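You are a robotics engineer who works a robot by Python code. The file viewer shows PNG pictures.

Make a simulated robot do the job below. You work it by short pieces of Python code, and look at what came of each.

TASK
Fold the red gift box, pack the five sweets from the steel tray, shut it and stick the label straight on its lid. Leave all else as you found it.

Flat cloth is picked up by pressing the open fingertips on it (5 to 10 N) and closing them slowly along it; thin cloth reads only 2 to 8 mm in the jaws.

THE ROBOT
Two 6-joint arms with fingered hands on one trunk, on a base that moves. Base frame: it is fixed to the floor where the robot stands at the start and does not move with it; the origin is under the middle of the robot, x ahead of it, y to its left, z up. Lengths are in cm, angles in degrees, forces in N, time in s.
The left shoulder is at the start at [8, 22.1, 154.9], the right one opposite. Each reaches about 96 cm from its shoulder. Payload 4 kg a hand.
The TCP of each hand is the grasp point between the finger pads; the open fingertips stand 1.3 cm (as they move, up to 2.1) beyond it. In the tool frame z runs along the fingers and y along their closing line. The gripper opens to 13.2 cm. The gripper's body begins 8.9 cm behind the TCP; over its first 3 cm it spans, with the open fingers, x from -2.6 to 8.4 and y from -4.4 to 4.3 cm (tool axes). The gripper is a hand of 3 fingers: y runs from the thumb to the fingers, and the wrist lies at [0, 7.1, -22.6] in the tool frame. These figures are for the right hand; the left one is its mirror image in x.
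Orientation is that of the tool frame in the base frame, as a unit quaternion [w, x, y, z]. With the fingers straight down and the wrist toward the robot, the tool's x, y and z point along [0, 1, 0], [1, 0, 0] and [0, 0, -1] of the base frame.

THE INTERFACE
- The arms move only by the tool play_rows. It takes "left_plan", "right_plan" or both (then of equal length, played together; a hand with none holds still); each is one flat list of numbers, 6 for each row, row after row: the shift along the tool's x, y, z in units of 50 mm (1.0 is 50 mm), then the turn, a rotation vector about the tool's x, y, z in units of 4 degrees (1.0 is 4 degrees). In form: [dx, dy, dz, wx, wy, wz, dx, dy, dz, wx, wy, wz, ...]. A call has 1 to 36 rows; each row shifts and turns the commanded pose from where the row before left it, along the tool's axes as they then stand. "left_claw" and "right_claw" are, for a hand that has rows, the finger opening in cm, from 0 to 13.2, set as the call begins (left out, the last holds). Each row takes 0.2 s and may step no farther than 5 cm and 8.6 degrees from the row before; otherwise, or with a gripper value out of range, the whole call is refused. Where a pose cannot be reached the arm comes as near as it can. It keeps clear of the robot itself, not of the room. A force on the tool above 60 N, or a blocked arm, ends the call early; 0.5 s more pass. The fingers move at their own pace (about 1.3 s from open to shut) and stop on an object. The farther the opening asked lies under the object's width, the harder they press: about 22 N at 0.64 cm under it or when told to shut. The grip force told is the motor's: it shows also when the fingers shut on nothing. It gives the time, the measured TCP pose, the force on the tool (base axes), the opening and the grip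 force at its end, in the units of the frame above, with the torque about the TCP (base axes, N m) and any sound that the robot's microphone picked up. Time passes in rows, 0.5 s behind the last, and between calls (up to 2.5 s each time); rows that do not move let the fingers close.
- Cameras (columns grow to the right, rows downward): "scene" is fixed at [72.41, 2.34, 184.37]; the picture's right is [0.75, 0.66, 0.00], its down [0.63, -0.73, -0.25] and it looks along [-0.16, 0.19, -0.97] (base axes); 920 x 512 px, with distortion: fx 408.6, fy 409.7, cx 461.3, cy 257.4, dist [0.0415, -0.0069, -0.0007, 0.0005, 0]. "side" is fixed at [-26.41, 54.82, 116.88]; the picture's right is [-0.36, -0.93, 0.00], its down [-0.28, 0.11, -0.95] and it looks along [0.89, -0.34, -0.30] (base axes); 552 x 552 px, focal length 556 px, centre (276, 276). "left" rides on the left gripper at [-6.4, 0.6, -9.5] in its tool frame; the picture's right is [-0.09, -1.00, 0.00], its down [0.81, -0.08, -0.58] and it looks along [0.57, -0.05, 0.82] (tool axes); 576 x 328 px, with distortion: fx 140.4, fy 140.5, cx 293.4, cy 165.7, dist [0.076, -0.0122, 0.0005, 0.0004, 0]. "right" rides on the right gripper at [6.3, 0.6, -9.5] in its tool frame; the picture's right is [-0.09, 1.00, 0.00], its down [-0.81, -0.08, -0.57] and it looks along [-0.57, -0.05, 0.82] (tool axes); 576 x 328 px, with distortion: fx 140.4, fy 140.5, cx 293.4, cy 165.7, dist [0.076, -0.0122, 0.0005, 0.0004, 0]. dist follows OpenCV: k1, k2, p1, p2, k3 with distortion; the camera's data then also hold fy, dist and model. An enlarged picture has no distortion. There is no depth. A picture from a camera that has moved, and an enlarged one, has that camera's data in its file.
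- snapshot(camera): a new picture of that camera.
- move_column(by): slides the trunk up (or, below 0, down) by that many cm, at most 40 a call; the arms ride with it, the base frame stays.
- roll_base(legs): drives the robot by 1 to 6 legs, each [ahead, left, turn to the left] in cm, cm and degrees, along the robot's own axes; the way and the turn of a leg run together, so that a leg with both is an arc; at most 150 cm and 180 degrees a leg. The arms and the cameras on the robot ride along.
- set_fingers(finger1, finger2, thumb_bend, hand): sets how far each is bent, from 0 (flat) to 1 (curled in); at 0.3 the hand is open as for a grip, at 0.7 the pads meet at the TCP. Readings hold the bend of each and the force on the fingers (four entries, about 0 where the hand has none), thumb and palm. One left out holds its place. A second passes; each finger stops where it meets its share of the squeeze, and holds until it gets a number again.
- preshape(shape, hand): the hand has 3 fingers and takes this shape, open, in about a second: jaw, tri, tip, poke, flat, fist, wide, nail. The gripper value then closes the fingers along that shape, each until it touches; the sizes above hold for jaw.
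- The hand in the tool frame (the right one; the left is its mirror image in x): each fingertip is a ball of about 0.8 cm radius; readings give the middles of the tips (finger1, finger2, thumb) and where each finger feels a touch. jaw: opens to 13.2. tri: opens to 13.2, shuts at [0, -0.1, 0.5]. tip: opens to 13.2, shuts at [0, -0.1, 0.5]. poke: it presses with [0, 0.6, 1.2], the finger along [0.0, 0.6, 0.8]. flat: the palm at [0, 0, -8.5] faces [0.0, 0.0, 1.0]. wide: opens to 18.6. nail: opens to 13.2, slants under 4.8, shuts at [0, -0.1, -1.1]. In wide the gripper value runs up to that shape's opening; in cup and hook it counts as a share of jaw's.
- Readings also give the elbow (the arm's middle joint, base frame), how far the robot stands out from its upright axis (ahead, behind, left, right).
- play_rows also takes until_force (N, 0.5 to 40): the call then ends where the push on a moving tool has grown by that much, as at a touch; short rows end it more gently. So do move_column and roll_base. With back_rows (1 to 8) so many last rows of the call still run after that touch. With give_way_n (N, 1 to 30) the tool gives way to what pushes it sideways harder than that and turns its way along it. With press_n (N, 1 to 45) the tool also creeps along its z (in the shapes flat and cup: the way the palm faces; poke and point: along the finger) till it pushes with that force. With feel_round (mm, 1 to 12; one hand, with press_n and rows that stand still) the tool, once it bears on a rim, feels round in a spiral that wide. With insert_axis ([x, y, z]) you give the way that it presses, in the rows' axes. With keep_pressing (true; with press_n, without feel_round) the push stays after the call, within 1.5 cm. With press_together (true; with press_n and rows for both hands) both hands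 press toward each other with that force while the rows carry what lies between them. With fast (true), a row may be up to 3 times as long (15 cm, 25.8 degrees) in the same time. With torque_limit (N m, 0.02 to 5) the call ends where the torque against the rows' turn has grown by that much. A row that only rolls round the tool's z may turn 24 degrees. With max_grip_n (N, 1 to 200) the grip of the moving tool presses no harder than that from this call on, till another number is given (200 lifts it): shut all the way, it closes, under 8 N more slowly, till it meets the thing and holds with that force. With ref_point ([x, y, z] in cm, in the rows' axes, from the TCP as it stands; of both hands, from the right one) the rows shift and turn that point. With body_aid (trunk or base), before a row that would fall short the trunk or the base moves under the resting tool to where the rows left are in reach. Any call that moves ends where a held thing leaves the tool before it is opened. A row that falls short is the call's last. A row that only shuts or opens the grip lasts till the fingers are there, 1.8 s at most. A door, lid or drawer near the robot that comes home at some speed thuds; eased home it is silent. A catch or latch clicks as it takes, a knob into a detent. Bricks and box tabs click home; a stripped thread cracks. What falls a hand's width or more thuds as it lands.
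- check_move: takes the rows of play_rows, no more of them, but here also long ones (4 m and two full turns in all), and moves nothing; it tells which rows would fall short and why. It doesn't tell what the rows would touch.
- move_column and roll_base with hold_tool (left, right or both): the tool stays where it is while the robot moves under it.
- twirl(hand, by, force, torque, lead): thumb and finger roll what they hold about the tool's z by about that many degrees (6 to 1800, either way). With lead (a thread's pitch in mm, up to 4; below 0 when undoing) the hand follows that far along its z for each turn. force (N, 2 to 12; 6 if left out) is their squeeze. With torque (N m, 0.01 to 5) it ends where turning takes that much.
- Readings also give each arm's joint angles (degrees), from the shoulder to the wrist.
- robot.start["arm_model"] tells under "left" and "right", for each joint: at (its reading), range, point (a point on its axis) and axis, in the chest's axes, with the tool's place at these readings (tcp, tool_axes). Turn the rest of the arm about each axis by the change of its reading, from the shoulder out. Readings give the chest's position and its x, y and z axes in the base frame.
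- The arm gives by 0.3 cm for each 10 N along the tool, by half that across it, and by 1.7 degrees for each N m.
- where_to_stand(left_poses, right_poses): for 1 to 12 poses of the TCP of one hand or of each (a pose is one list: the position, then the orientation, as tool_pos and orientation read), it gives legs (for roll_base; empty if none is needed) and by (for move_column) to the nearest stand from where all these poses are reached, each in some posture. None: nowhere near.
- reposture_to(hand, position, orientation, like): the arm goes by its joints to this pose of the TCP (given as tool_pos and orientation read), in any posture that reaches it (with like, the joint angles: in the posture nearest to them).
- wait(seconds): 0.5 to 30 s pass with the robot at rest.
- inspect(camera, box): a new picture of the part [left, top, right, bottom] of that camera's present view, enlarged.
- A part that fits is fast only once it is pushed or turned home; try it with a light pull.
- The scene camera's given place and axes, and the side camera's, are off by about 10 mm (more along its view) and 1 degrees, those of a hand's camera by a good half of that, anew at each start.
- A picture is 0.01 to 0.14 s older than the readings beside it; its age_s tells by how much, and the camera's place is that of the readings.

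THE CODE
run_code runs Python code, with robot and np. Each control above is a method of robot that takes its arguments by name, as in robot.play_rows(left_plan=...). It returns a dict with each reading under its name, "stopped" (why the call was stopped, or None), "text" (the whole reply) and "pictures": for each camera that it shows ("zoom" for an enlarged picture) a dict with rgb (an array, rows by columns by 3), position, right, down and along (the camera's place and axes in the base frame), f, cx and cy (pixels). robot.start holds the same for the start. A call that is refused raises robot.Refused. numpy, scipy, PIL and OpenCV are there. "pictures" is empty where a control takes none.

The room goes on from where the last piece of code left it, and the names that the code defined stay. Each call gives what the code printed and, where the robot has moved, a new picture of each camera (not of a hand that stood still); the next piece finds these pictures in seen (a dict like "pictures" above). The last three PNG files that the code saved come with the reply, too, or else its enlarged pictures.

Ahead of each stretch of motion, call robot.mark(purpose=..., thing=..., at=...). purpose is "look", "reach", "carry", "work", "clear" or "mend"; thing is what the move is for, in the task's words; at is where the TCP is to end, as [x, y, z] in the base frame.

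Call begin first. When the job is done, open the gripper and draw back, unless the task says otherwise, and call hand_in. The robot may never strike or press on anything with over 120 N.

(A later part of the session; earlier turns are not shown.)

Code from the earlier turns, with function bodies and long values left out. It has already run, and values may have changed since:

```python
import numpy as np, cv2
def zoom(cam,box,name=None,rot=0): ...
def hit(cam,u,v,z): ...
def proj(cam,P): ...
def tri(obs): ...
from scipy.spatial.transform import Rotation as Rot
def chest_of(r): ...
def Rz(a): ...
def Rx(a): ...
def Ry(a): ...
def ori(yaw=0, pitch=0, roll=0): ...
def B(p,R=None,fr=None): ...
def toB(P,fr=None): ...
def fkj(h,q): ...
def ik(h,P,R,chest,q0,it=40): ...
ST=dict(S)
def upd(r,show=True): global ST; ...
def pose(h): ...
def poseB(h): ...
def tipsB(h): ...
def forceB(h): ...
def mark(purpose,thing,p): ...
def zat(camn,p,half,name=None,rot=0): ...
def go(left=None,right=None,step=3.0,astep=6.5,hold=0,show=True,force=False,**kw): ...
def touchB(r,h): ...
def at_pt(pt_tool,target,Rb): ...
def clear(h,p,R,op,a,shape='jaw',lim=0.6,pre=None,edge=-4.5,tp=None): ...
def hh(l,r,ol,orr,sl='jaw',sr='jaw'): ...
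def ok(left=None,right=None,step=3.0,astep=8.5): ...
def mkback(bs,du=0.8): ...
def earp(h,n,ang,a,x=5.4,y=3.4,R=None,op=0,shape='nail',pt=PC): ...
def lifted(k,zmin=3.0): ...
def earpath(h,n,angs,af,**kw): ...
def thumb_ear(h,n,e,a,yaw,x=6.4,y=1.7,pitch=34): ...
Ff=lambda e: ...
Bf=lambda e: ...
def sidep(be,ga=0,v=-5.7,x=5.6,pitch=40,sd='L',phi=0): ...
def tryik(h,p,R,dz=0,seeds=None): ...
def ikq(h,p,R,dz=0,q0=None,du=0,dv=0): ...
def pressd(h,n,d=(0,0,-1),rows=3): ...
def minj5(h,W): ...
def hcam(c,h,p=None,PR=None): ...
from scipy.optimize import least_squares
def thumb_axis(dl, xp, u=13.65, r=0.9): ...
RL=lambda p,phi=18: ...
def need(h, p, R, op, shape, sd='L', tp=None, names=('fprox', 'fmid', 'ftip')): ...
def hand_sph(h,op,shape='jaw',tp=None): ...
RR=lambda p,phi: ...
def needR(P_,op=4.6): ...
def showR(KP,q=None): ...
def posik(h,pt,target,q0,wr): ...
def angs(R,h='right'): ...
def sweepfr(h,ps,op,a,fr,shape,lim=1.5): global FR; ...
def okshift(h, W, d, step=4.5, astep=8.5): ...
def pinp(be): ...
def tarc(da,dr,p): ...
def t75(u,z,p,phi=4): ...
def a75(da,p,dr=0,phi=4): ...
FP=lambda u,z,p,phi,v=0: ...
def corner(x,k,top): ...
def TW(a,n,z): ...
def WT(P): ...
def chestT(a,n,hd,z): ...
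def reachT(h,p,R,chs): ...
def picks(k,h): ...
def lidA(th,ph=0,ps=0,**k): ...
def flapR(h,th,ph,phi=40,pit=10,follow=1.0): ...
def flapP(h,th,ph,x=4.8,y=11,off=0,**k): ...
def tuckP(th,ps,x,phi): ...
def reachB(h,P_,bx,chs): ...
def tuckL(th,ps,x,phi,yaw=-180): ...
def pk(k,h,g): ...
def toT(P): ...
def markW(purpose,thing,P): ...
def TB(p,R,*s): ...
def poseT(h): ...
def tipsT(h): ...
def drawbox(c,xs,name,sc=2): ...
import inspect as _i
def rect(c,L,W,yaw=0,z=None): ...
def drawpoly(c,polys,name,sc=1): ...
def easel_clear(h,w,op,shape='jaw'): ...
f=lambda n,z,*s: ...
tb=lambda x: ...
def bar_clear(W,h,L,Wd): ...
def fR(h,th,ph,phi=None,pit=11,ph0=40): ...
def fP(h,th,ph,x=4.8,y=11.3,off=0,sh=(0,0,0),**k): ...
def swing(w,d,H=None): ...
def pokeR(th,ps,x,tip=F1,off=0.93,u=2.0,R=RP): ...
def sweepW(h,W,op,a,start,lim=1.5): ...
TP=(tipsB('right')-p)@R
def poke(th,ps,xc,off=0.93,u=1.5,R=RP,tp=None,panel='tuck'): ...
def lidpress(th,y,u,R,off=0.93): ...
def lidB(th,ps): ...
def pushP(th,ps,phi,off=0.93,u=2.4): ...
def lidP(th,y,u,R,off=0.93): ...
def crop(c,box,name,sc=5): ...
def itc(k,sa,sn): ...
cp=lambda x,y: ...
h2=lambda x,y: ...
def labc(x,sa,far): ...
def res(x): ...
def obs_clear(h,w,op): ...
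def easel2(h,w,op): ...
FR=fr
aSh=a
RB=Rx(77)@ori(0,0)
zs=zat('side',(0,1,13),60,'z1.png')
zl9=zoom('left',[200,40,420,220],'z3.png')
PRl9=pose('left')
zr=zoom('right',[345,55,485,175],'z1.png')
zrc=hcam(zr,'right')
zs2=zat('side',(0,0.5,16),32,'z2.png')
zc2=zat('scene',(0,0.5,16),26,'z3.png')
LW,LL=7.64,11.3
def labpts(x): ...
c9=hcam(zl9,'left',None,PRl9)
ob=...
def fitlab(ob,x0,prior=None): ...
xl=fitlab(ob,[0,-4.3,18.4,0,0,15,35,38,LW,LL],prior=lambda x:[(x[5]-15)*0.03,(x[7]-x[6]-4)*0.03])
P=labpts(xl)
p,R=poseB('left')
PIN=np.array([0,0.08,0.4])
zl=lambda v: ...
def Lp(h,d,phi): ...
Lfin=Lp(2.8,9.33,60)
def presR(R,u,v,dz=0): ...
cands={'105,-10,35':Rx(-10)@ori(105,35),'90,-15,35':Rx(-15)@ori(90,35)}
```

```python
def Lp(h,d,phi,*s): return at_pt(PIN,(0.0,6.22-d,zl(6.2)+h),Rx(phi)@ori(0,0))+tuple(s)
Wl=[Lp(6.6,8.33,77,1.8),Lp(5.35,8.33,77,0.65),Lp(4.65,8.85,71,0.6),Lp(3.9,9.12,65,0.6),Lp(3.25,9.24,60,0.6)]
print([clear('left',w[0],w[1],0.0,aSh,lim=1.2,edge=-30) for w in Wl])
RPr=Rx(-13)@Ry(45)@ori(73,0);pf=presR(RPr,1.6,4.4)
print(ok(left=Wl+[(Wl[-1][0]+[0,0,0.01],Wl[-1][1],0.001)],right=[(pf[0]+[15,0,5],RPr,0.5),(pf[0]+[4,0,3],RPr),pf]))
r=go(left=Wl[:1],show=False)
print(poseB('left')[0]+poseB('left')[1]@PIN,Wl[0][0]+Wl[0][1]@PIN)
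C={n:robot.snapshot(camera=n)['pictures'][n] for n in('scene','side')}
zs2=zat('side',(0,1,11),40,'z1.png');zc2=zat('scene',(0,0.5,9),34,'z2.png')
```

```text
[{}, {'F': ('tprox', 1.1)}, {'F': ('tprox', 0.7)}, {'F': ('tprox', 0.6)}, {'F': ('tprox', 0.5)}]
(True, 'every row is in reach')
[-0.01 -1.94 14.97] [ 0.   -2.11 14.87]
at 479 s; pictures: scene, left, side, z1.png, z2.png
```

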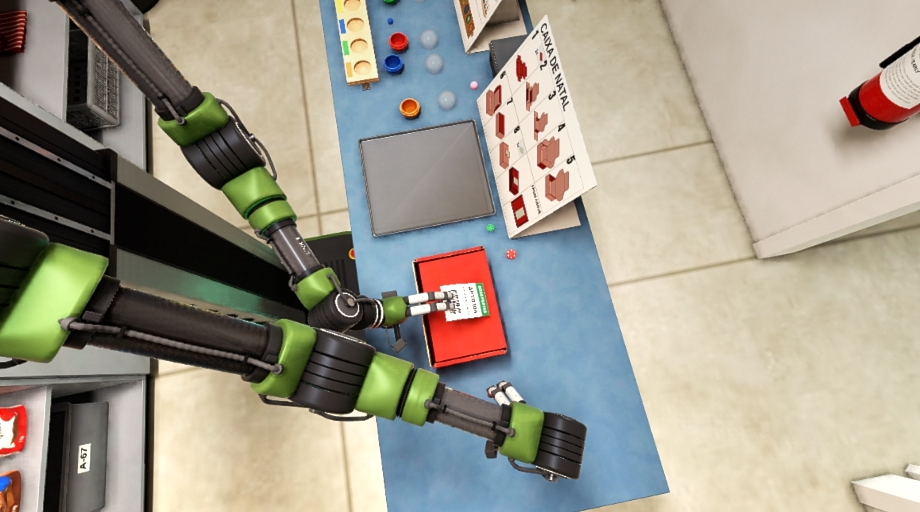

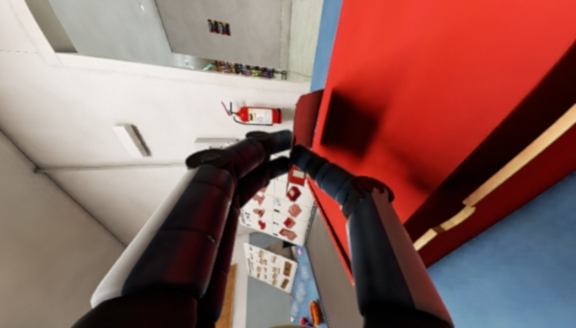

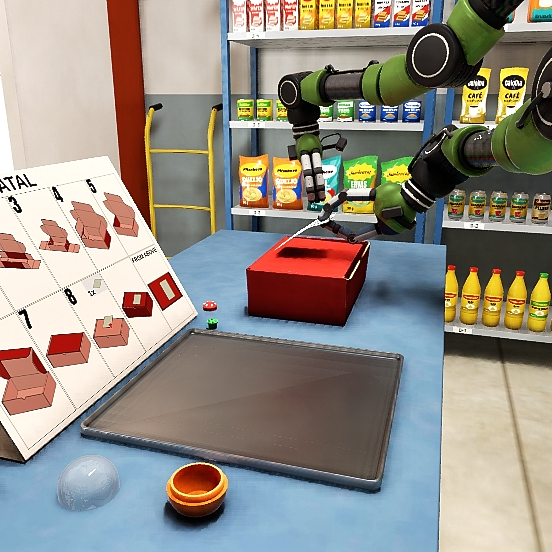

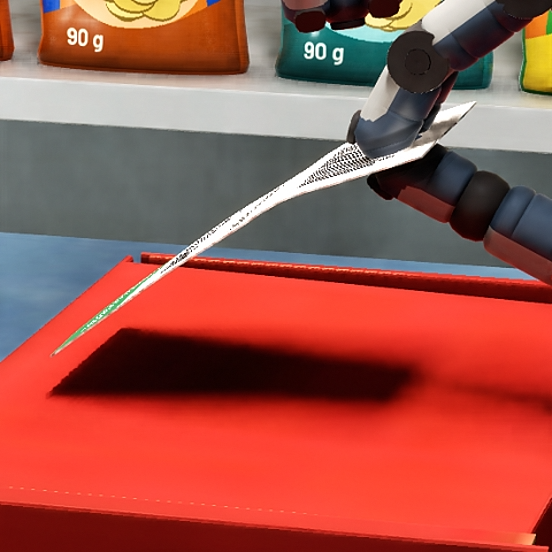

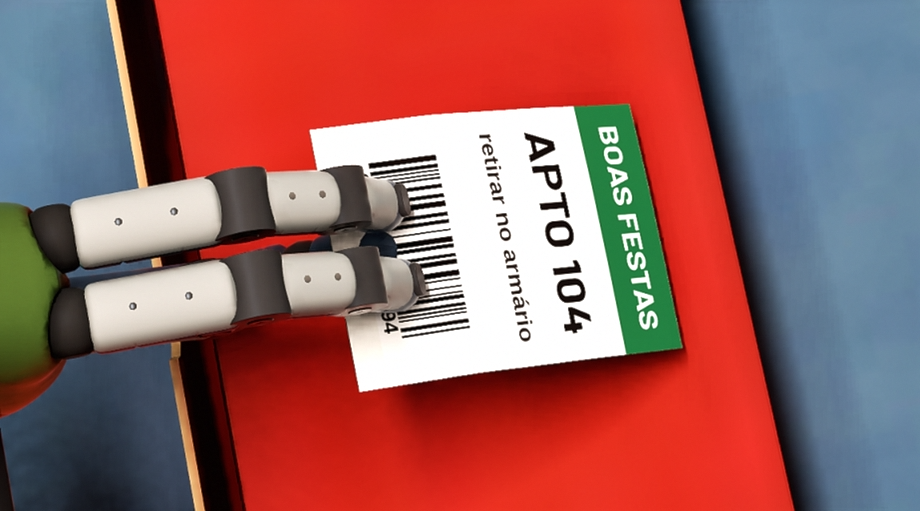

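```python
print(tri([(zc2,630,103),(zs2,51,356)]),toB(tri([(zc2,630,103),(zs2,51,356)])[0]))
for zz in(9.3,9.5):
    a_,b_=toB(hit(zc2,630,103,82+zz)),toB(hit(zc2,683,348,82+zz));print(a_,b_,(a_+b_)/2,np.degrees(np.arctan2(b_[1]-a_[1],b_[0]-a_[0])))
a_,b_=toB(hit(zc2,310,129,82+15.45)),toB(hit(zc2,360,392,82+15.45));print(a_,b_,(a_+b_)/2,np.degrees(np.arctan2(b_[1]-a_[1],b_[0]-a_[0])))
a_,b_=toB(hit(zc2,683,0,82+8.33)),toB(hit(zc2,794,510,82+8.33));print('lid back edge',a_,b_)
a_,b_=toB(hit(zc2,155,0,82+7.95)),toB(hit(zc2,245,510,82+7.95));print('lid front edge',a_,b_)
```

```text
(array([62.99, 19.7 , 91.52]), [0.04, 0.04]) [-3.67  6.33  9.52]
[-3.72  6.39  9.3 ] [3.93 6.38 9.3 ] [0.11 6.39 9.3 ] -0.06623915312483135
[-3.69  6.37  9.5 ] [3.96 6.36 9.5 ] [0.13 6.37 9.5 ] -0.06623915312483612
[-3.64 -3.29 15.45] [ 4.   -3.29 15.45] [ 0.18 -3.29 15.45] 0.00839118043782937
lid back edge [-6.79  8.79  8.33] [9.23 8.69 8.33]
lid front edge [-10.15  -7.45   7.95] [ 5.95 -7.49  7.95]
at 479 s; pictures: none, as the robot has not moved
```

```python
Wl2=[(w[0]+[-0.1,0.05,0],)+w[1:] for w in Wl[1:]]
r=go(left=Wl2,right=[(pf[0]+[11,0,4.5],RPr)],step=1.3)
print(poseB('left')[0]+poseB('left')[1]@PIN)
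C={n:robot.snapshot(camera=n)['pictures'][n] for n in('scene','side')}
zs2=zat('side',(0,0,10),42,'z1.png');zc2=zat('scene',(0,0.5,9),34,'z2.png');zoom('right',[280,40,460,180],'z3.png');
```

```text
t 481.7 stopped: None
  left tcp [-0.18 -3.52 11.52] F [-1.35 -0.54 -0.6 ] open 0.02 grip 12.1 ff [5.0, 4.9, 0.1, 0.0, 9.0, 0.0] q [-63  23   0  60 -19 -74  67]
  right tcp [12.89  3.11 14.24] F [-0.58 -0.07  0.8 ] open 0.02 grip 14.1 ff [0.0, 0.0, 0.0, 0.1, 0.0, 0.1] q [  27   37    0   46   -5 -108 -104]
    left_touch : [[-1.16, 0.02, 0.41], [1.08, 0.07, 0.43], [0.0, 0.03, 0.35]]
    left joints allow a turn about the tool's z of : [60.0, -80.0]
    right joints allow a turn about the tool's z of : [20.0, -80.0]
[-0.18 -3.13 11.39]
at 482 s; pictures: scene, right, left, side, z1.png, z2.png, z3.png
```

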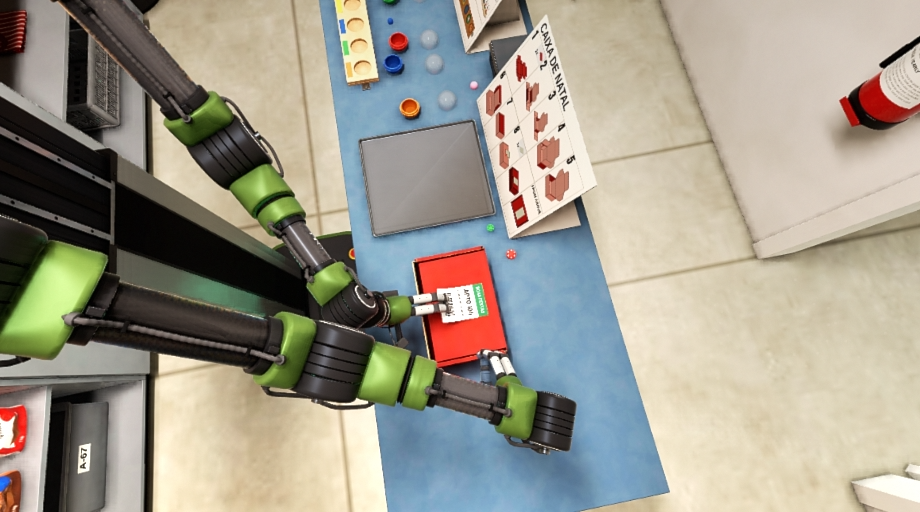

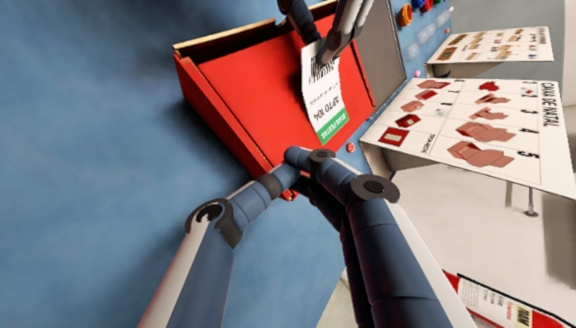

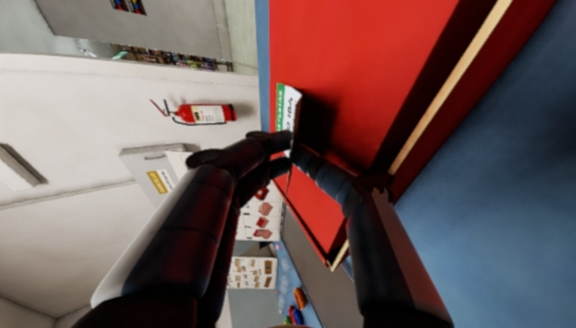

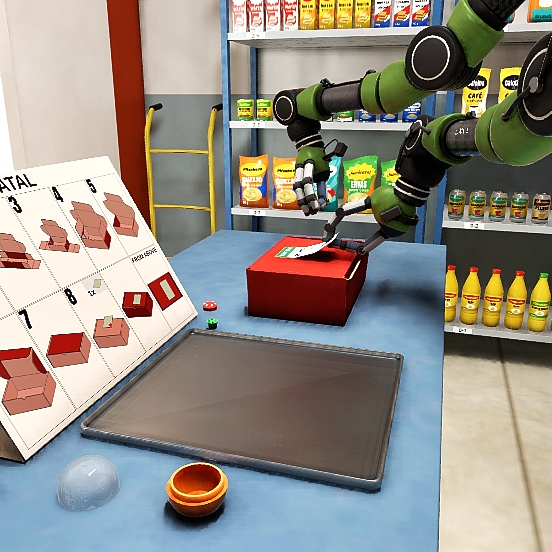

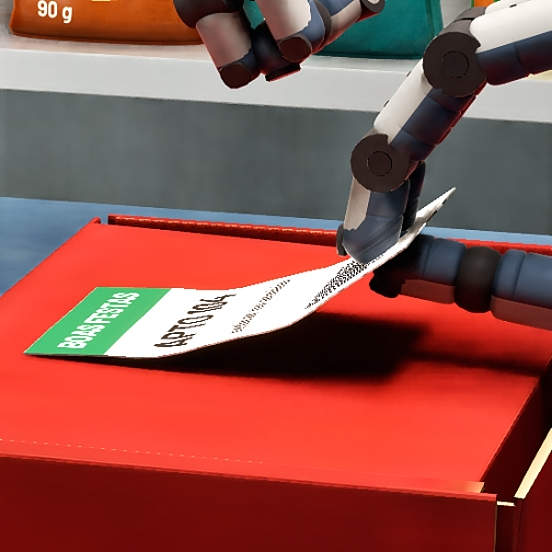

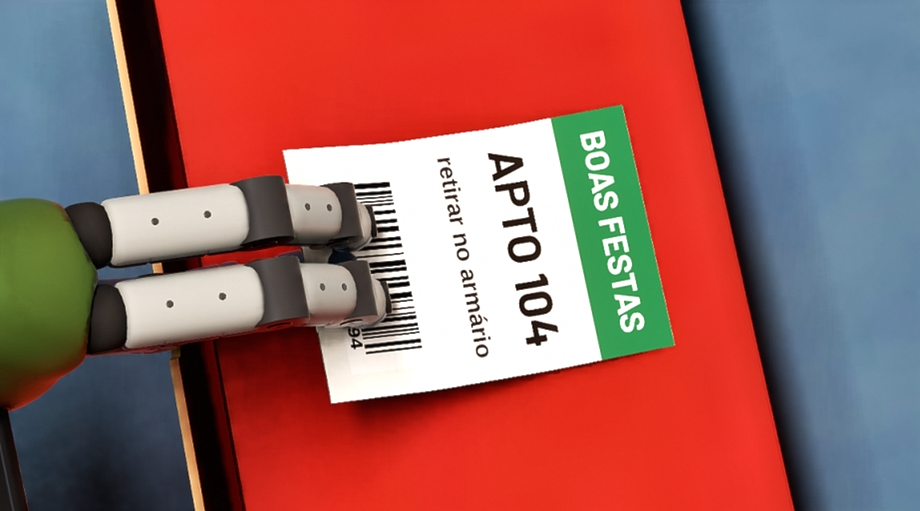

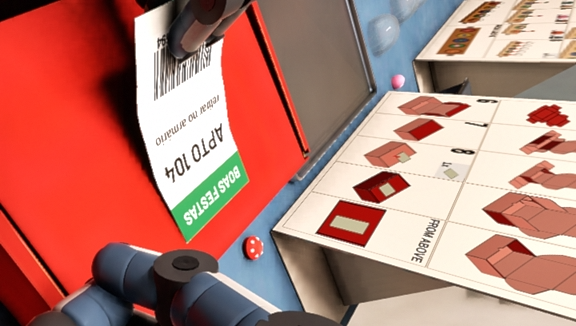

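```python
a_,b_=toB(hit(zc2,622,105,82+8.3)),toB(hit(zc2,675,345,82+8.3));print(a_,b_,(a_+b_)/2,np.degrees(np.arctan2(b_[1]-a_[1],b_[0]-a_[0])))
pl=poseB('left')
Wr=[(pf[0]+[3,0,2.4],RPr),(pf[0]+[0.2,0,0.75],RPr,1.7)]
Wl3=[(pl[0]+[0.08,0.2,0.0],Rx(60)@ori(0,0))]
print(ok(left=Wl3,right=Wr+[(pf[0]-[0,0,0.5],RPr)]),pf[0],pf[0]+TP@RPr.T)
```

```text
[-3.9   6.22  8.3 ] [3.69 6.25 8.3 ] [-0.1   6.23  8.3 ] 0.21612744847860493
(True, 'every row is in reach') [1.78 3.23 9.72] [[ 1.05  2.27 10.07]
 [ 1.6   4.4   9.07]
 [ 1.8   3.1   9.47]]
at 482 s; pictures: scene, side
```

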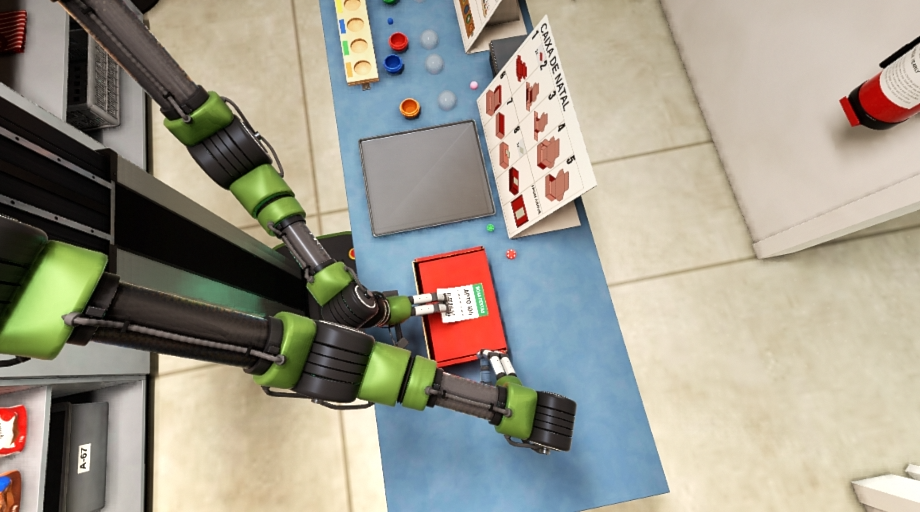

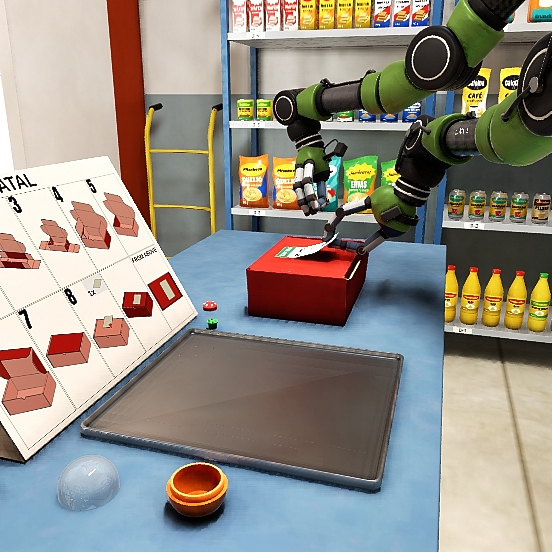

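```python
mark('work','label, pressed onto the lid',pf[0])
r=go(left=Wl3,right=Wr,step=3.0,show=False);print(r['stopped'])
r=pressd('right',8,rows=5)
print(tipsB('right'),tipsB('left'))
C={n:robot.snapshot(camera=n)['pictures'][n] for n in('scene','side')}
zs2=zat('side',(0,0,10),42,'z1.png');zc2=zat('scene',(0,0.5,9),34,'z2.png')
```

```text
None
t 484.6 stopped: None
  left tcp [ 0.03 -3.28 11.39] F [ 0.1  0.2 -0.2] open 0.02 grip 12.0 ff [4.7, 4.7, 0.0, 0.0, 8.9, 0.0] q [-63  24   0  59 -18 -74  67]
  right tcp [2.14 3.27 9.77] F [ 1.38 -0.32  8.9 ] open 0.02 grip 4.5 ff [0.0, 13.1, 0.0, 0.0, 0.1, 0.0] q [  16   30    0   51    0 -105  -93]
    left_mean force : [-0.04, 0.42, -0.12]
    left_touch : [[-1.24, 0.01, 0.36], [1.17, 0.02, 0.43], [0.05, 0.0, 0.42]]
    right_mean force : [0.2, -0.67, 3.68]
    right_still pressing with : 8
    right_touch : [None, [-1.31, 0.15, 1.07], None]
    right joints allow a turn about the tool's z of : [30.0, 0.0]
[[ 1.26  2.24 10.17]
 [ 1.83  4.36  9.07]
 [ 2.11  3.01  9.41]] [[ 1.14 -2.56 11.62]
 [-1.19 -2.51 11.69]
 [ 0.01 -3.29 10.69]]
at 485 s; pictures: scene, right, side, z1.png, z2.png
```

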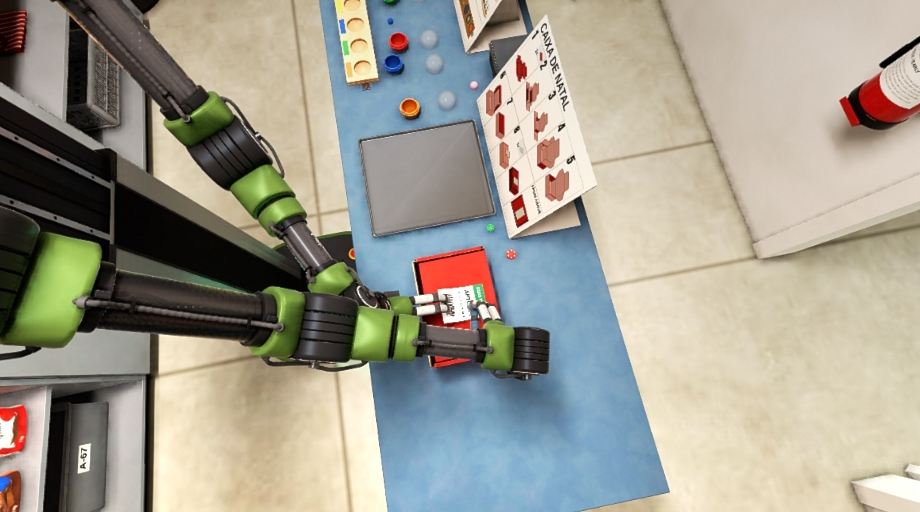

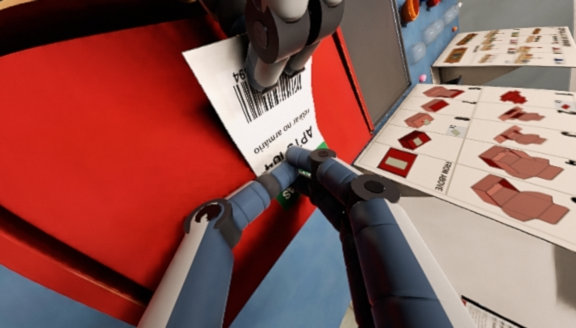

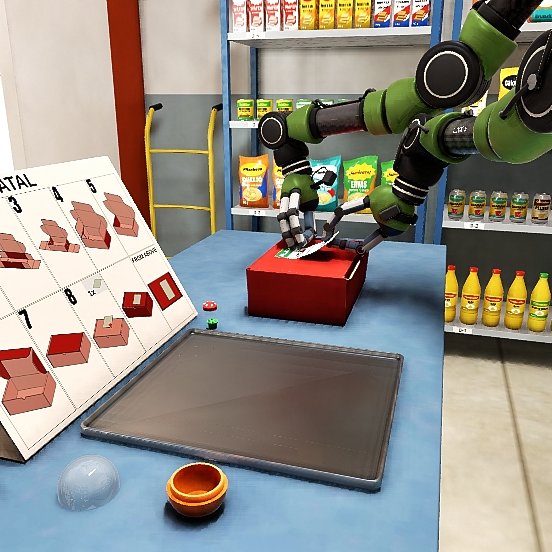

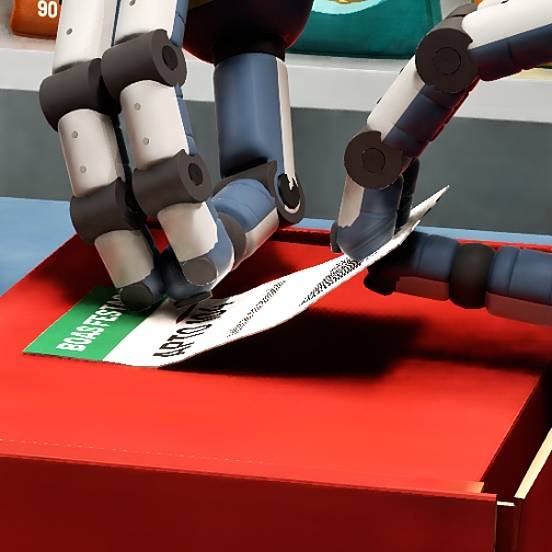

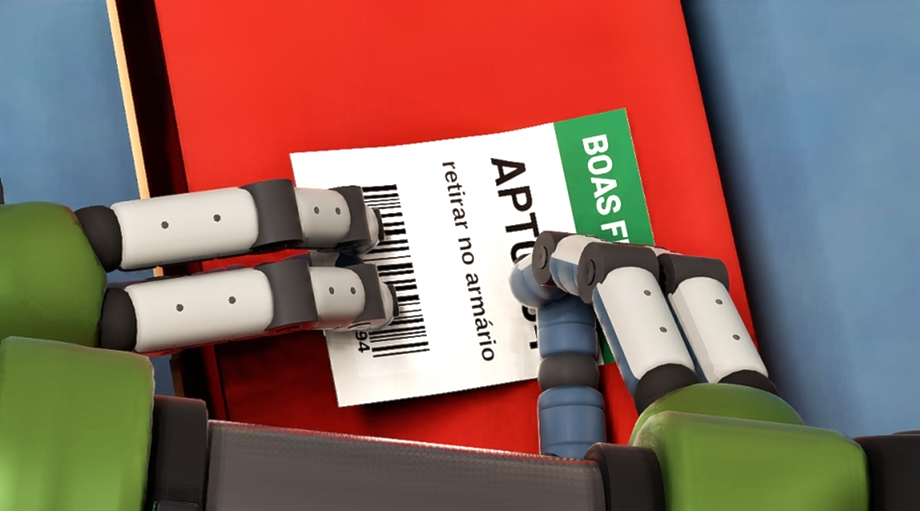

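```python
pl=poseB('left');R60=Rx(60)@ori(0,0)
w0=(pl[0]+[0,-0.15,0.4],R60);w1=(pl[0]+[-0.3,-3.6,0.7],Rx(61)@ori(0,0),1.2)
Wo=[w1,((-9,-8.5,14),Rx(61)@ori(0,0)),((-25,-7,19),Rx(58)@ori(0,0))]
print(clear('left',*w0,1.6,aSh,lim=1.5,edge=-30),sweepW('left',Wo,1.6,aSh,w0,1.5),ok(left=[w0]+Wo))
```

```text
{'F': ('tprox', 0.4), 'lid': ('ttip', 1.2), 'tuck': ('ttip', 1.2)} {'F': ('ttip', 0.6, 0), 'lid': ('ttip', 1.4, 0), 'tuck': ('ttip', 1.4, 0)} (True, 'every row is in reach')
at 487 s; pictures: scene, side
```

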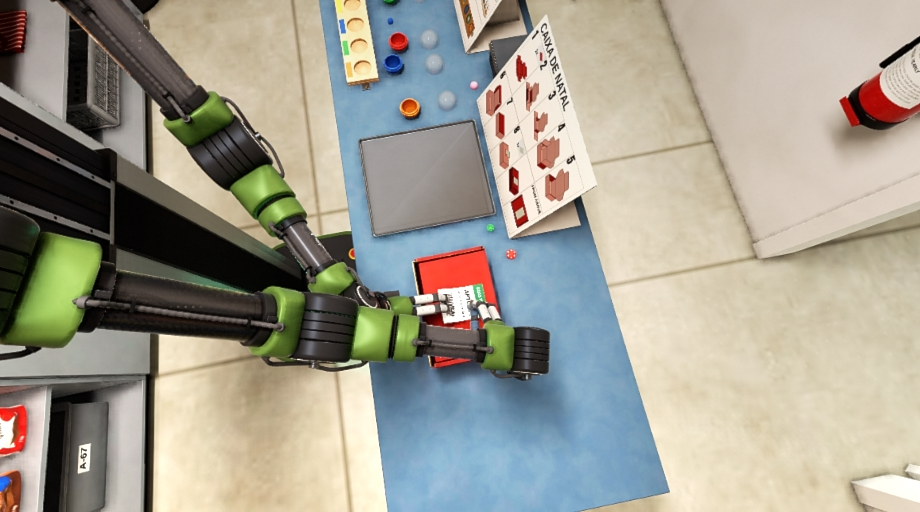

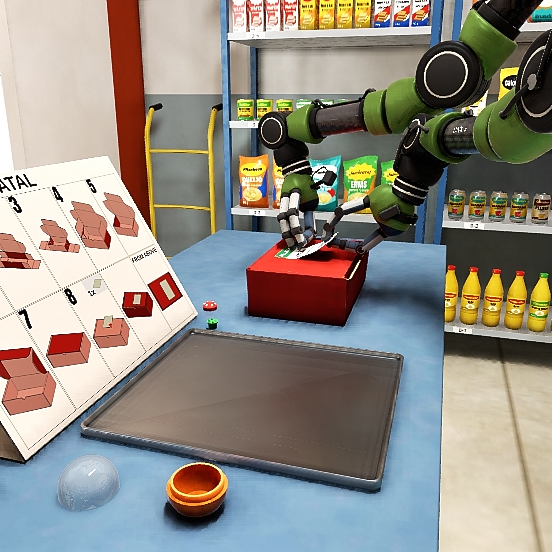

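```python
mark('clear','label',Wo[-1][0])
r=go(left=[(pl[0]+[0,0.1,0.3],R60)],left_claw=1.6,hold=2,show=False);print(r['stopped'],ST['left_opening'],forceB('left'))
r=go(left=[w1])
C={n:robot.snapshot(camera=n)['pictures'][n] for n in('scene','side')}
zs2=zat('side',(0,-1,10),46,'z1.png');zc2=zat('scene',(0,0.5,9),34,'z2.png')
```

```text
None 1.98 [-0.36 -0.02  0.5 ]
t 489.9 stopped: None
  left tcp [-0.36 -6.89 12.01] F [0.23 0.68 0.6 ] open 1.77 grip 0.0 ff [0.0, 0.1, 0.0, 0.0, 0.5, 0.0] q [-67  20   0  65 -20 -78  70]
  right tcp [2.08 3.34 9.7 ] F [-0.41 -0.45  7.5 ] open 0.02 grip 4.2 ff [0.0, 10.8, 0.0, 0.0, 0.0, 0.0] q [  16   30    0   50    0 -105  -93]
    left_touch : [None, None, [-0.49, -0.9, 0.11]]
    right_still pressing with : 8
    right_touch : [None, [-1.28, 0.07, 1.13], None]
    left joints allow a turn about the tool's z of : [70.0, -80.0]
at 490 s; pictures: scene, left, side, z1.png, z2.png
```

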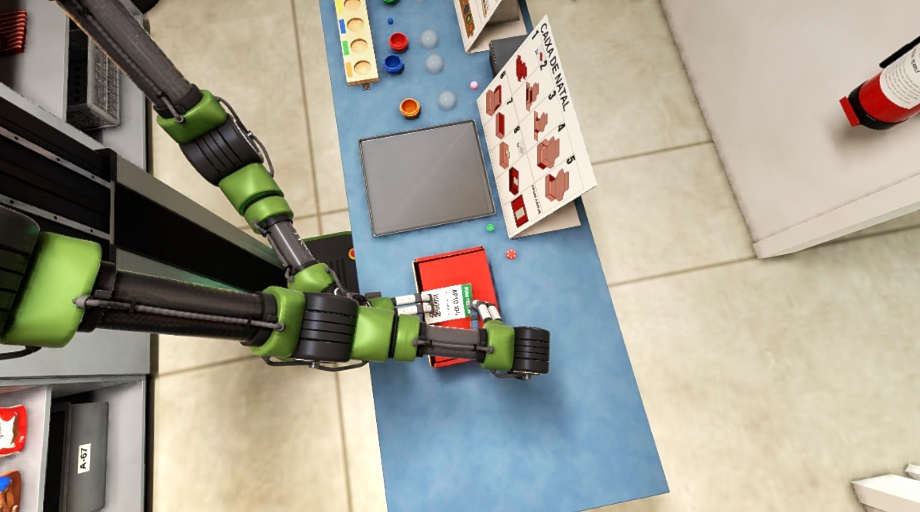

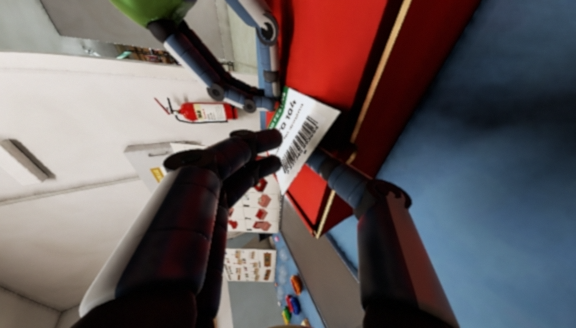

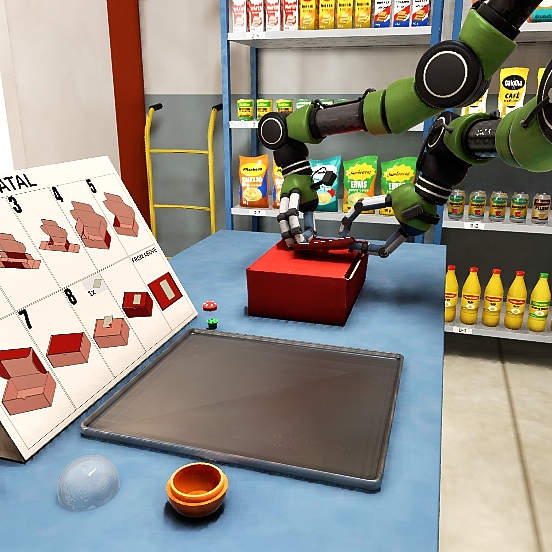

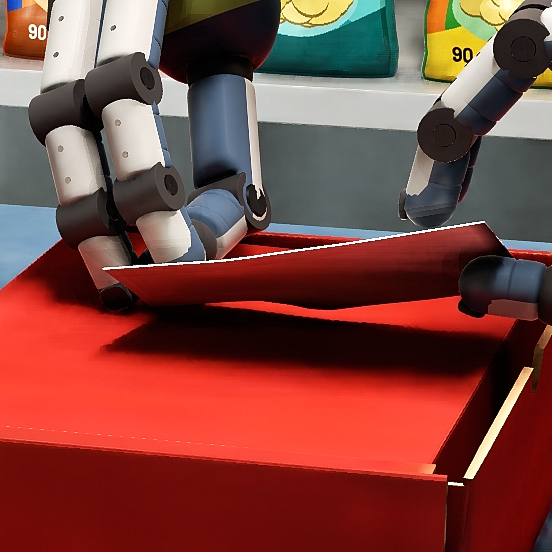

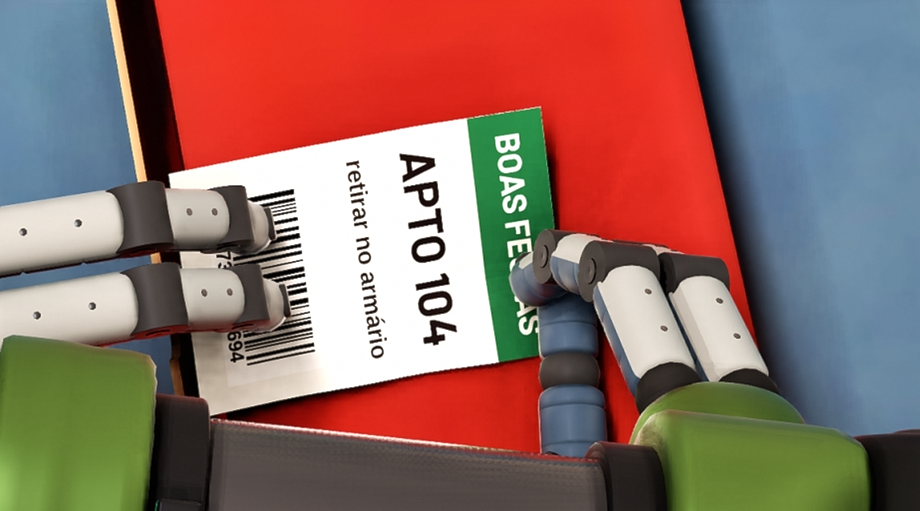

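```python
zl10=zoom('left',[230,70,400,210],'z1.png');PRl10=pose('left')
zr10=zoom('right',[130,0,400,210],'z2.png')
zs10=zat('side',(0,-6,10.5),20,'z3.png')
print(tipsB('left'),tipsB('right'),touchB('left'),touchB('right'))
print(r['text'])
```

```text
Traceback (most recent call last):
  File "code252", line 4, in <module>
    print(tipsB('left'),tipsB('right'),touchB('left'),touchB('right'))
                                       ~~~~~~^^^^^^^^
TypeError: touchB() missing 1 required positional argument: 'h'
at 493 s; pictures: z1.png, z2.png, z3.png
```

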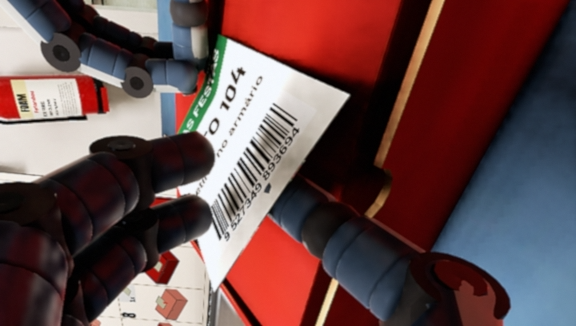

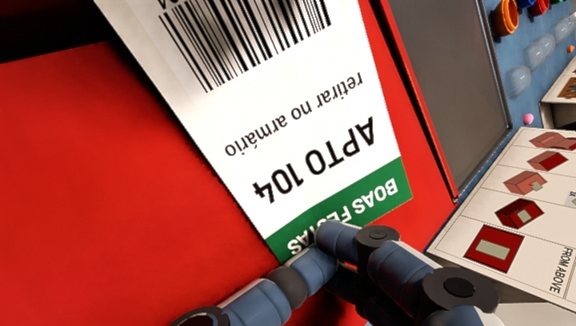

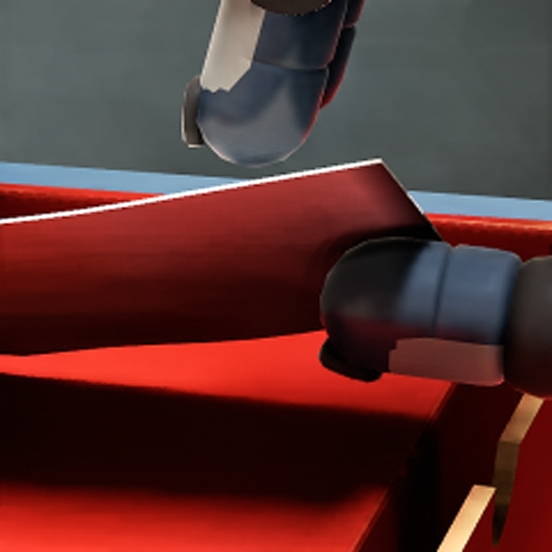

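```python
pr=poseB('right')
mark('mend','label',pr[0]+[3,0,3])
r=go(right=[(pr[0]+[0.3,0.3,1.5],RPr),(pr[0]+[3,0.3,3.2],RPr)],step=2,hold=2)
print(r['text'])
C={n:robot.snapshot(camera=n)['pictures'][n] for n in('scene','side')}
zs2=zat('side',(0,-2,10),46,'z1.png');zc2=zat('scene',(0,-0.5,9),34,'z2.png');zl10=zoom('left',[230,70,400,210],'z3.png');PRl10=pose('left')
```

```text
t 494.6 stopped: None
  left tcp [-0.34 -6.77 12.  ] F [-1.32  0.24  0.4 ] open 1.7 grip 0.0 ff [0.0, 0.0, 0.1, 0.1, 0.6, 0.0] q [-67  20   0  65 -20 -77  70]
  right tcp [ 4.86  3.47 12.75] F [ 0.67 -0.37  0.1 ] open 0.02 grip 14.0 ff [0.0, 0.0, 0.0, 0.1, 0.0, 0.0] q [  19   31    0   54   -2 -109  -96]
    left_mean force : [0.11, 0.13, -0.04]
    left_touch : [None, None, [-0.38, -1.01, 0.24]]
    right_mean force : [0.18, 0.08, 0.03]
    right joints allow a turn about the tool's z of : [20.0, -10.0]
time_s: 494.6
left_tool_pos: [57.63, 7.29, 94.0]
left_orientation: [0.161, 0.276, 0.816, 0.482]
left_force: [-0.9, 1.0, 0.4]
left_mean force: [0.11, 0.13, -0.04]
left_wrist_torque: [0.0, 0.0, -0.01]
left_opening: 1.7
left_finger_force: 0.0
left_shape: jaw
left_bend: [0.65, 0.66, 0.65]
left_finger forces: [0.0, 0.0, 0.1, 0.1, 0.6, 0.0]
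left_fingertips: [[-1.22, 1.64, 0.45], [1.19, 1.56, 0.52], [0.0, -1.7, 0.36]]
left_touch: [-, -, [-0.38, -1.01, 0.24]]
left_joint angles: [-67.0, 20.1, 0.0, 65.0, -20.0, -77.3, 70.3]
left_elbow: [14.58, 2.94, 117.68]
right_tool_pos: [68.0, 12.23, 94.75]
right_orientation: [-0.301, -0.24, 0.888, 0.251]
right_force: [0.3, -0.7, 0.1]
right_mean force: [0.18, 0.08, 0.03]
right_wrist_torque: [0.0, 0.01, -0.03]
right_opening: 0.02
right_finger_force: 14.0
right_shape: jaw
right_bend: [0.72, 0.72, 0.7]
right_finger forces: [0.0, 0.0, 0.0, 0.1, 0.0, 0.0]
right_fingertips: [[1.22, 0.33, 0.35], [-1.19, 0.19, 0.41], [-0.11, -0.19, 0.22]]
right_joint angles: [19.0, 30.7, 0.0, 54.4, -2.2, -109.3, -96.3]
right_elbow: [52.57, -8.12, 121.73]
right joints allow a turn about the tool's z of: [20.0, -10.0]
trunk travel left (down, up): [-77.0, 7.0]
robot x, y, heading: [11.6, -12.84, 52.3]
stands out: [67.5, 29.0, 31.2, 45.8]
chest position: [11.84, -12.74, 151.69]
chest axes: [[0.6121, 0.7907, -0.0022], [-0.7907, 0.6121, 0.0017], [0.0027, 0.0007, 1.0]]
at 496 s; pictures: scene, right, side, z1.png, z2.png, z3.png
```

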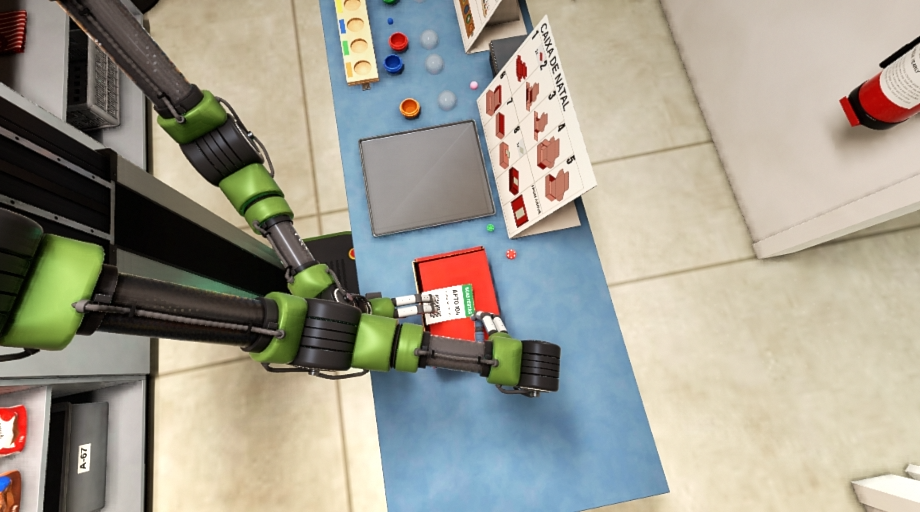

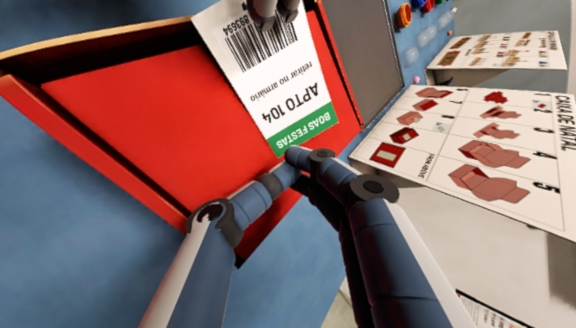

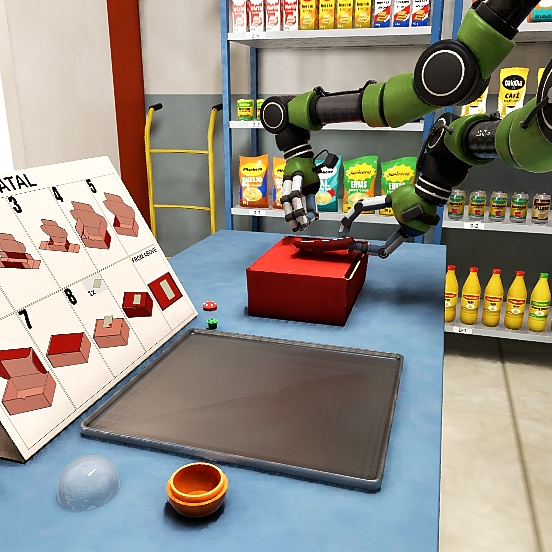

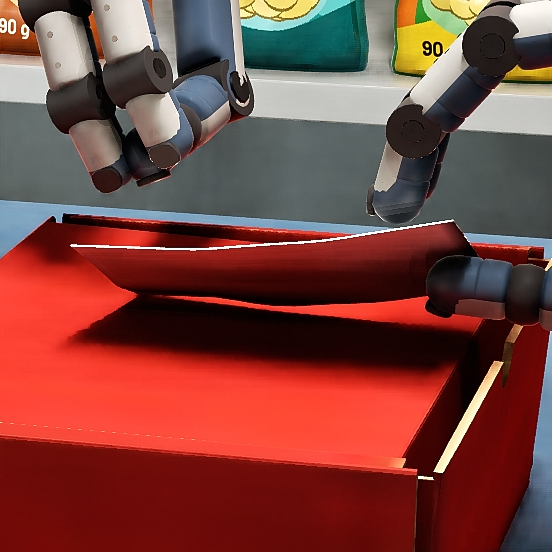

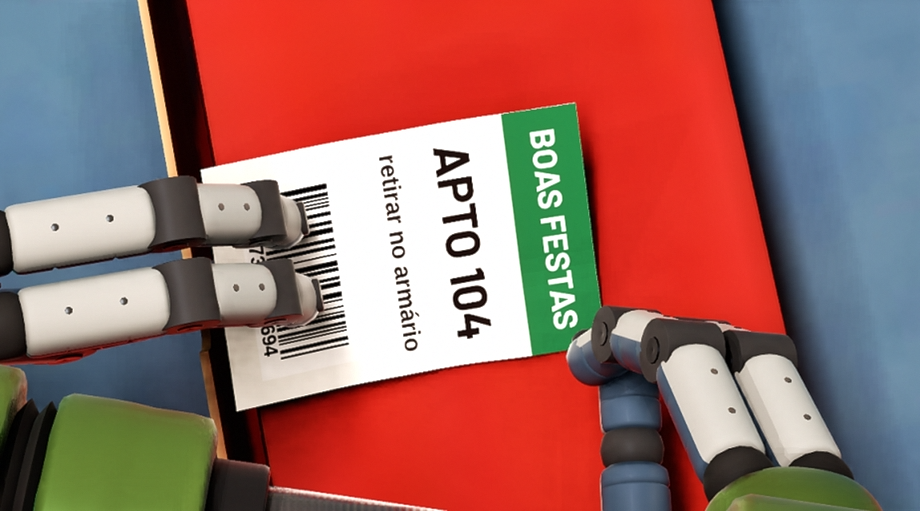

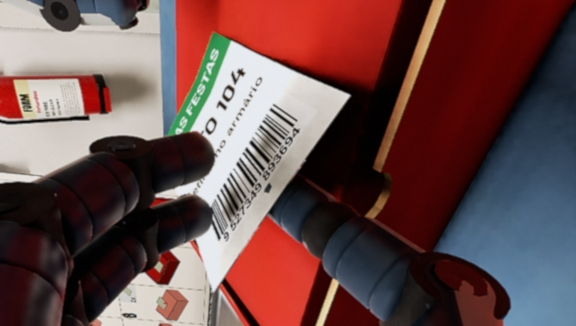

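```python
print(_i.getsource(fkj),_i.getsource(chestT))
ch=chest_of(ST)
def chs(du): return (ch[0]+Rz(FR[1])@np.array([du,0,0]),ch[1])
def armpts(h,w,du,q0):
    c=chs(du);q,e,m=ik(h,*B(w[0],w[1]),c,np.array(q0,float),it=100)
    out=fkj(h,q);return q,e,m,out,c
q,e,m,out,c=armpts('right',poseB('right'),0,ST['right_joint angles']);print(q,out[3],toB(np.array(ST['right_elbow'])))
```

```text
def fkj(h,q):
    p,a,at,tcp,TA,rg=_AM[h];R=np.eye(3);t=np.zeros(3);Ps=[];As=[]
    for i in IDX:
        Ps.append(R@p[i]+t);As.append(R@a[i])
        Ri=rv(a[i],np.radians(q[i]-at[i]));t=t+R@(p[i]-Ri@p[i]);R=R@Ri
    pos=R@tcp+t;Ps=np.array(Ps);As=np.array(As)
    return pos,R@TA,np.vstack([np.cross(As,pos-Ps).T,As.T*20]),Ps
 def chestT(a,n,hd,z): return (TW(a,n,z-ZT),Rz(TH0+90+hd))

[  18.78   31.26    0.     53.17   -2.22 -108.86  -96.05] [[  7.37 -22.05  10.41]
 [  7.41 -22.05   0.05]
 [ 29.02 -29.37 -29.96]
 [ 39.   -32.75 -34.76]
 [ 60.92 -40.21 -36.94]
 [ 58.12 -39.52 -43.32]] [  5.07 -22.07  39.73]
at 496 s; pictures: none, as the robot has not moved
```

```python
def chain(h,w,du,q0):
    q,e,m,out,c=armpts(h,w,du,q0);Ps=out[3]
    return q,round(m),round(e,1),np.array([toB(c[0]+c[1]@p) for p in Ps[1:]])
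def segd(A_,B_):
    t=np.linspace(0,1,15)[:,None];a=np.concatenate([p+(q-p)*t for p,q in zip(A_,A_[1:])]);b=np.concatenate([p+(q-p)*t for p,q in zip(B_,B_[1:])])
    return round(float(np.linalg.norm(a[:,None]-b[None],axis=2).min()),1)
qL=ST['left_joint angles'];qR=ST['right_joint angles']
def pair(wl,wr,du):
    l=chain('left',wl,du,qL);r_=chain('right',wr,du,qR)
    return segd(l[3][1:],r_[3][1:]),hh(wl,wr,1.6,.1),'L',np.round(l[0]).astype(int).tolist(),l[1:3],'R',np.round(r_[0]).astype(int).tolist(),r_[1:3]
print('marginal ok ',pair(Lfin,presR(Rx(-10)@Ry(45)@ori(70,0),1.5,4.4),0))
print('marginal bad',pair(Lfin,presR(Rx(-10)@Ry(35)@ori(70,0),1.5,4.4),0))
for du in(12,18,24):
    for phi in(55,40):
        wl=at_pt(PIN,(0,-4.2,9.8),Rx(phi)@ori(0,0))
        for ln in(30,38):
            R_=Rx(-1.5)@Ry(ln)@ori(90,0);wr=at_pt((TP[0]+TP[1])/2,(0,2.0,9.0),R_)
            print(du,phi,ln,pair(wl,wr,du))
```

```text
marginal ok  (9.1, (3.6, 'ftip', 'ftip'), 'L', [-63, 24, 0, 58, -18, -74, 67], (41, np.float64(0.0)), 'R', [16, 29, 0, 52, 0, -105, -91], (10, np.float64(0.0)))
marginal bad (7.5, (3.6, 'ftip', 'ftip'), 'L', [-63, 24, 0, 58, -18, -74, 67], (41, np.float64(0.0)), 'R', [12, 26, 0, 59, -8, -107, -87], (8, np.float64(0.0)))
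12 55 30 (7.8, (2.3, 'ftip', 'fmid'), 'L', [-55, 6, 0, 83, -12, -81, 56], (34, np.float64(0.0)), 'R', [-5, 12, 0, 82, -10, -96, -86], (19, np.float64(0.0)))
12 55 38 (9.4, (2.4, 'ftip', 'fmid'), 'L', [-55, 6, 0, 83, -12, -81, 56], (34, np.float64(0.0)), 'R', [-1, 12, 0, 80, -2, -94, -89], (21, np.float64(0.0)))
12 40 30 (7.0, (1.7, 'fprox', 'cam'), 'L', [-49, 11, 0, 82, 0, -93, 50], (22, np.float64(0.0)), 'R', [-5, 12, 0, 82, -10, -96, -86], (19, np.float64(0.0)))
12 40 38 (9.1, (2.1, 'ftip', 'fmid'), 'L', [-49, 11, 0, 82, 0, -93, 50], (22, np.float64(0.0)), 'R', [-1, 12, 0, 80, -2, -94, -89], (21, np.float64(0.0)))
18 55 30 (10.4, (2.3, 'ftip', 'fmid'), 'L', [-50, -1, 0, 92, -11, -81, 51], (34, np.float64(0.0)), 'R', [-13, 14, 0, 80, -10, -97, -79], (18, np.float64(0.0)))
18 55 38 (12.0, (2.4, 'ftip', 'fmid'), 'L', [-50, -1, 0, 92, -11, -81, 51], (34, np.float64(0.0)), 'R', [-9, 13, 0, 79, -2, -94, -82], (21, np.float64(0.0)))
18 40 30 (8.9, (1.7, 'fprox', 'cam'), 'L', [-44, 4, 0, 91, 0, -95, 44], (20, np.float64(0.0)), 'R', [-13, 14, 0, 80, -10, -97, -79], (18, np.float64(0.0)))
18 40 38 (11.1, (2.1, 'ftip', 'fmid'), 'L', [-44, 4, 0, 91, 0, -95, 44], (20, np.float64(0.0)), 'R', [-9, 13, 0, 79, -2, -94, -82], (21, np.float64(0.0)))
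24 55 30 (12.8, (2.3, 'ftip', 'fmid'), 'L', [-43, -8, 0, 98, -10, -80, 44], (35, np.float64(0.0)), 'R', [-19, 16, 0, 76, -9, -97, -71], (18, np.float64(0.0)))
24 55 38 (14.5, (2.4, 'ftip', 'fmid'), 'L', [-43, -8, 0, 98, -10, -80, 44], (35, np.float64(0.0)), 'R', [-16, 15, 0, 76, -2, -93, -74], (22, np.float64(0.0)))
24 40 30 (10.6, (1.7, 'fprox', 'cam'), 'L', [-37, -2, 0, 98, 0, -96, 37], (19, np.float64(0.0)), 'R', [-19, 16, 0, 76, -9, -97, -71], (18, np.float64(0.0)))
24 40 38 (12.8, (2.1, 'ftip', 'fmid'), 'L', [-37, -2, 0, 98, 0, -96, 37], (19, np.float64(0.0)), 'R', [-16, 15, 0, 76, -2, -93, -74], (22, np.float64(0.0)))
at 496 s; pictures: none, as the robot has not moved
```

```python
mark('mend','label',poseB('left')[0])
r=robot.play_rows(left_plan=[0.]*6,left_claw=0,max_grip_n=7);upd(r)
print(tipsB('left'))
C={n:robot.snapshot(camera=n)['pictures'][n] for n in('scene','side')}
zs2=zat('side',(0,-2,10),46,'z1.png');zc2=zat('scene',(0,-0.5,9),34,'z2.png');zl10=zoom('left',[230,70,400,210],'z3.png');PRl10=pose('left')
```

```text
Traceback (most recent call last):
  File "code256", line 1, in <module>
    mark('mend','label',poseB('left')[0])
                        ~~~~~^^^^^^^^
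  File "code15", line 11, in poseB
    P,R=pose(h);return toB(P),Rz(-FR[1])@R
        ~~~~^^^
  File "code15", line 9, in pose
    def pose(h): return np.array(ST[h+'_tool_pos'],float),qR(ST[h+'_orientation'])
                                                          ~~^^^^^^^^^^^^^^^^^^^^^^
TypeError: 'list' object is not callable
at 496 s; pictures: none, as the robot has not moved
```

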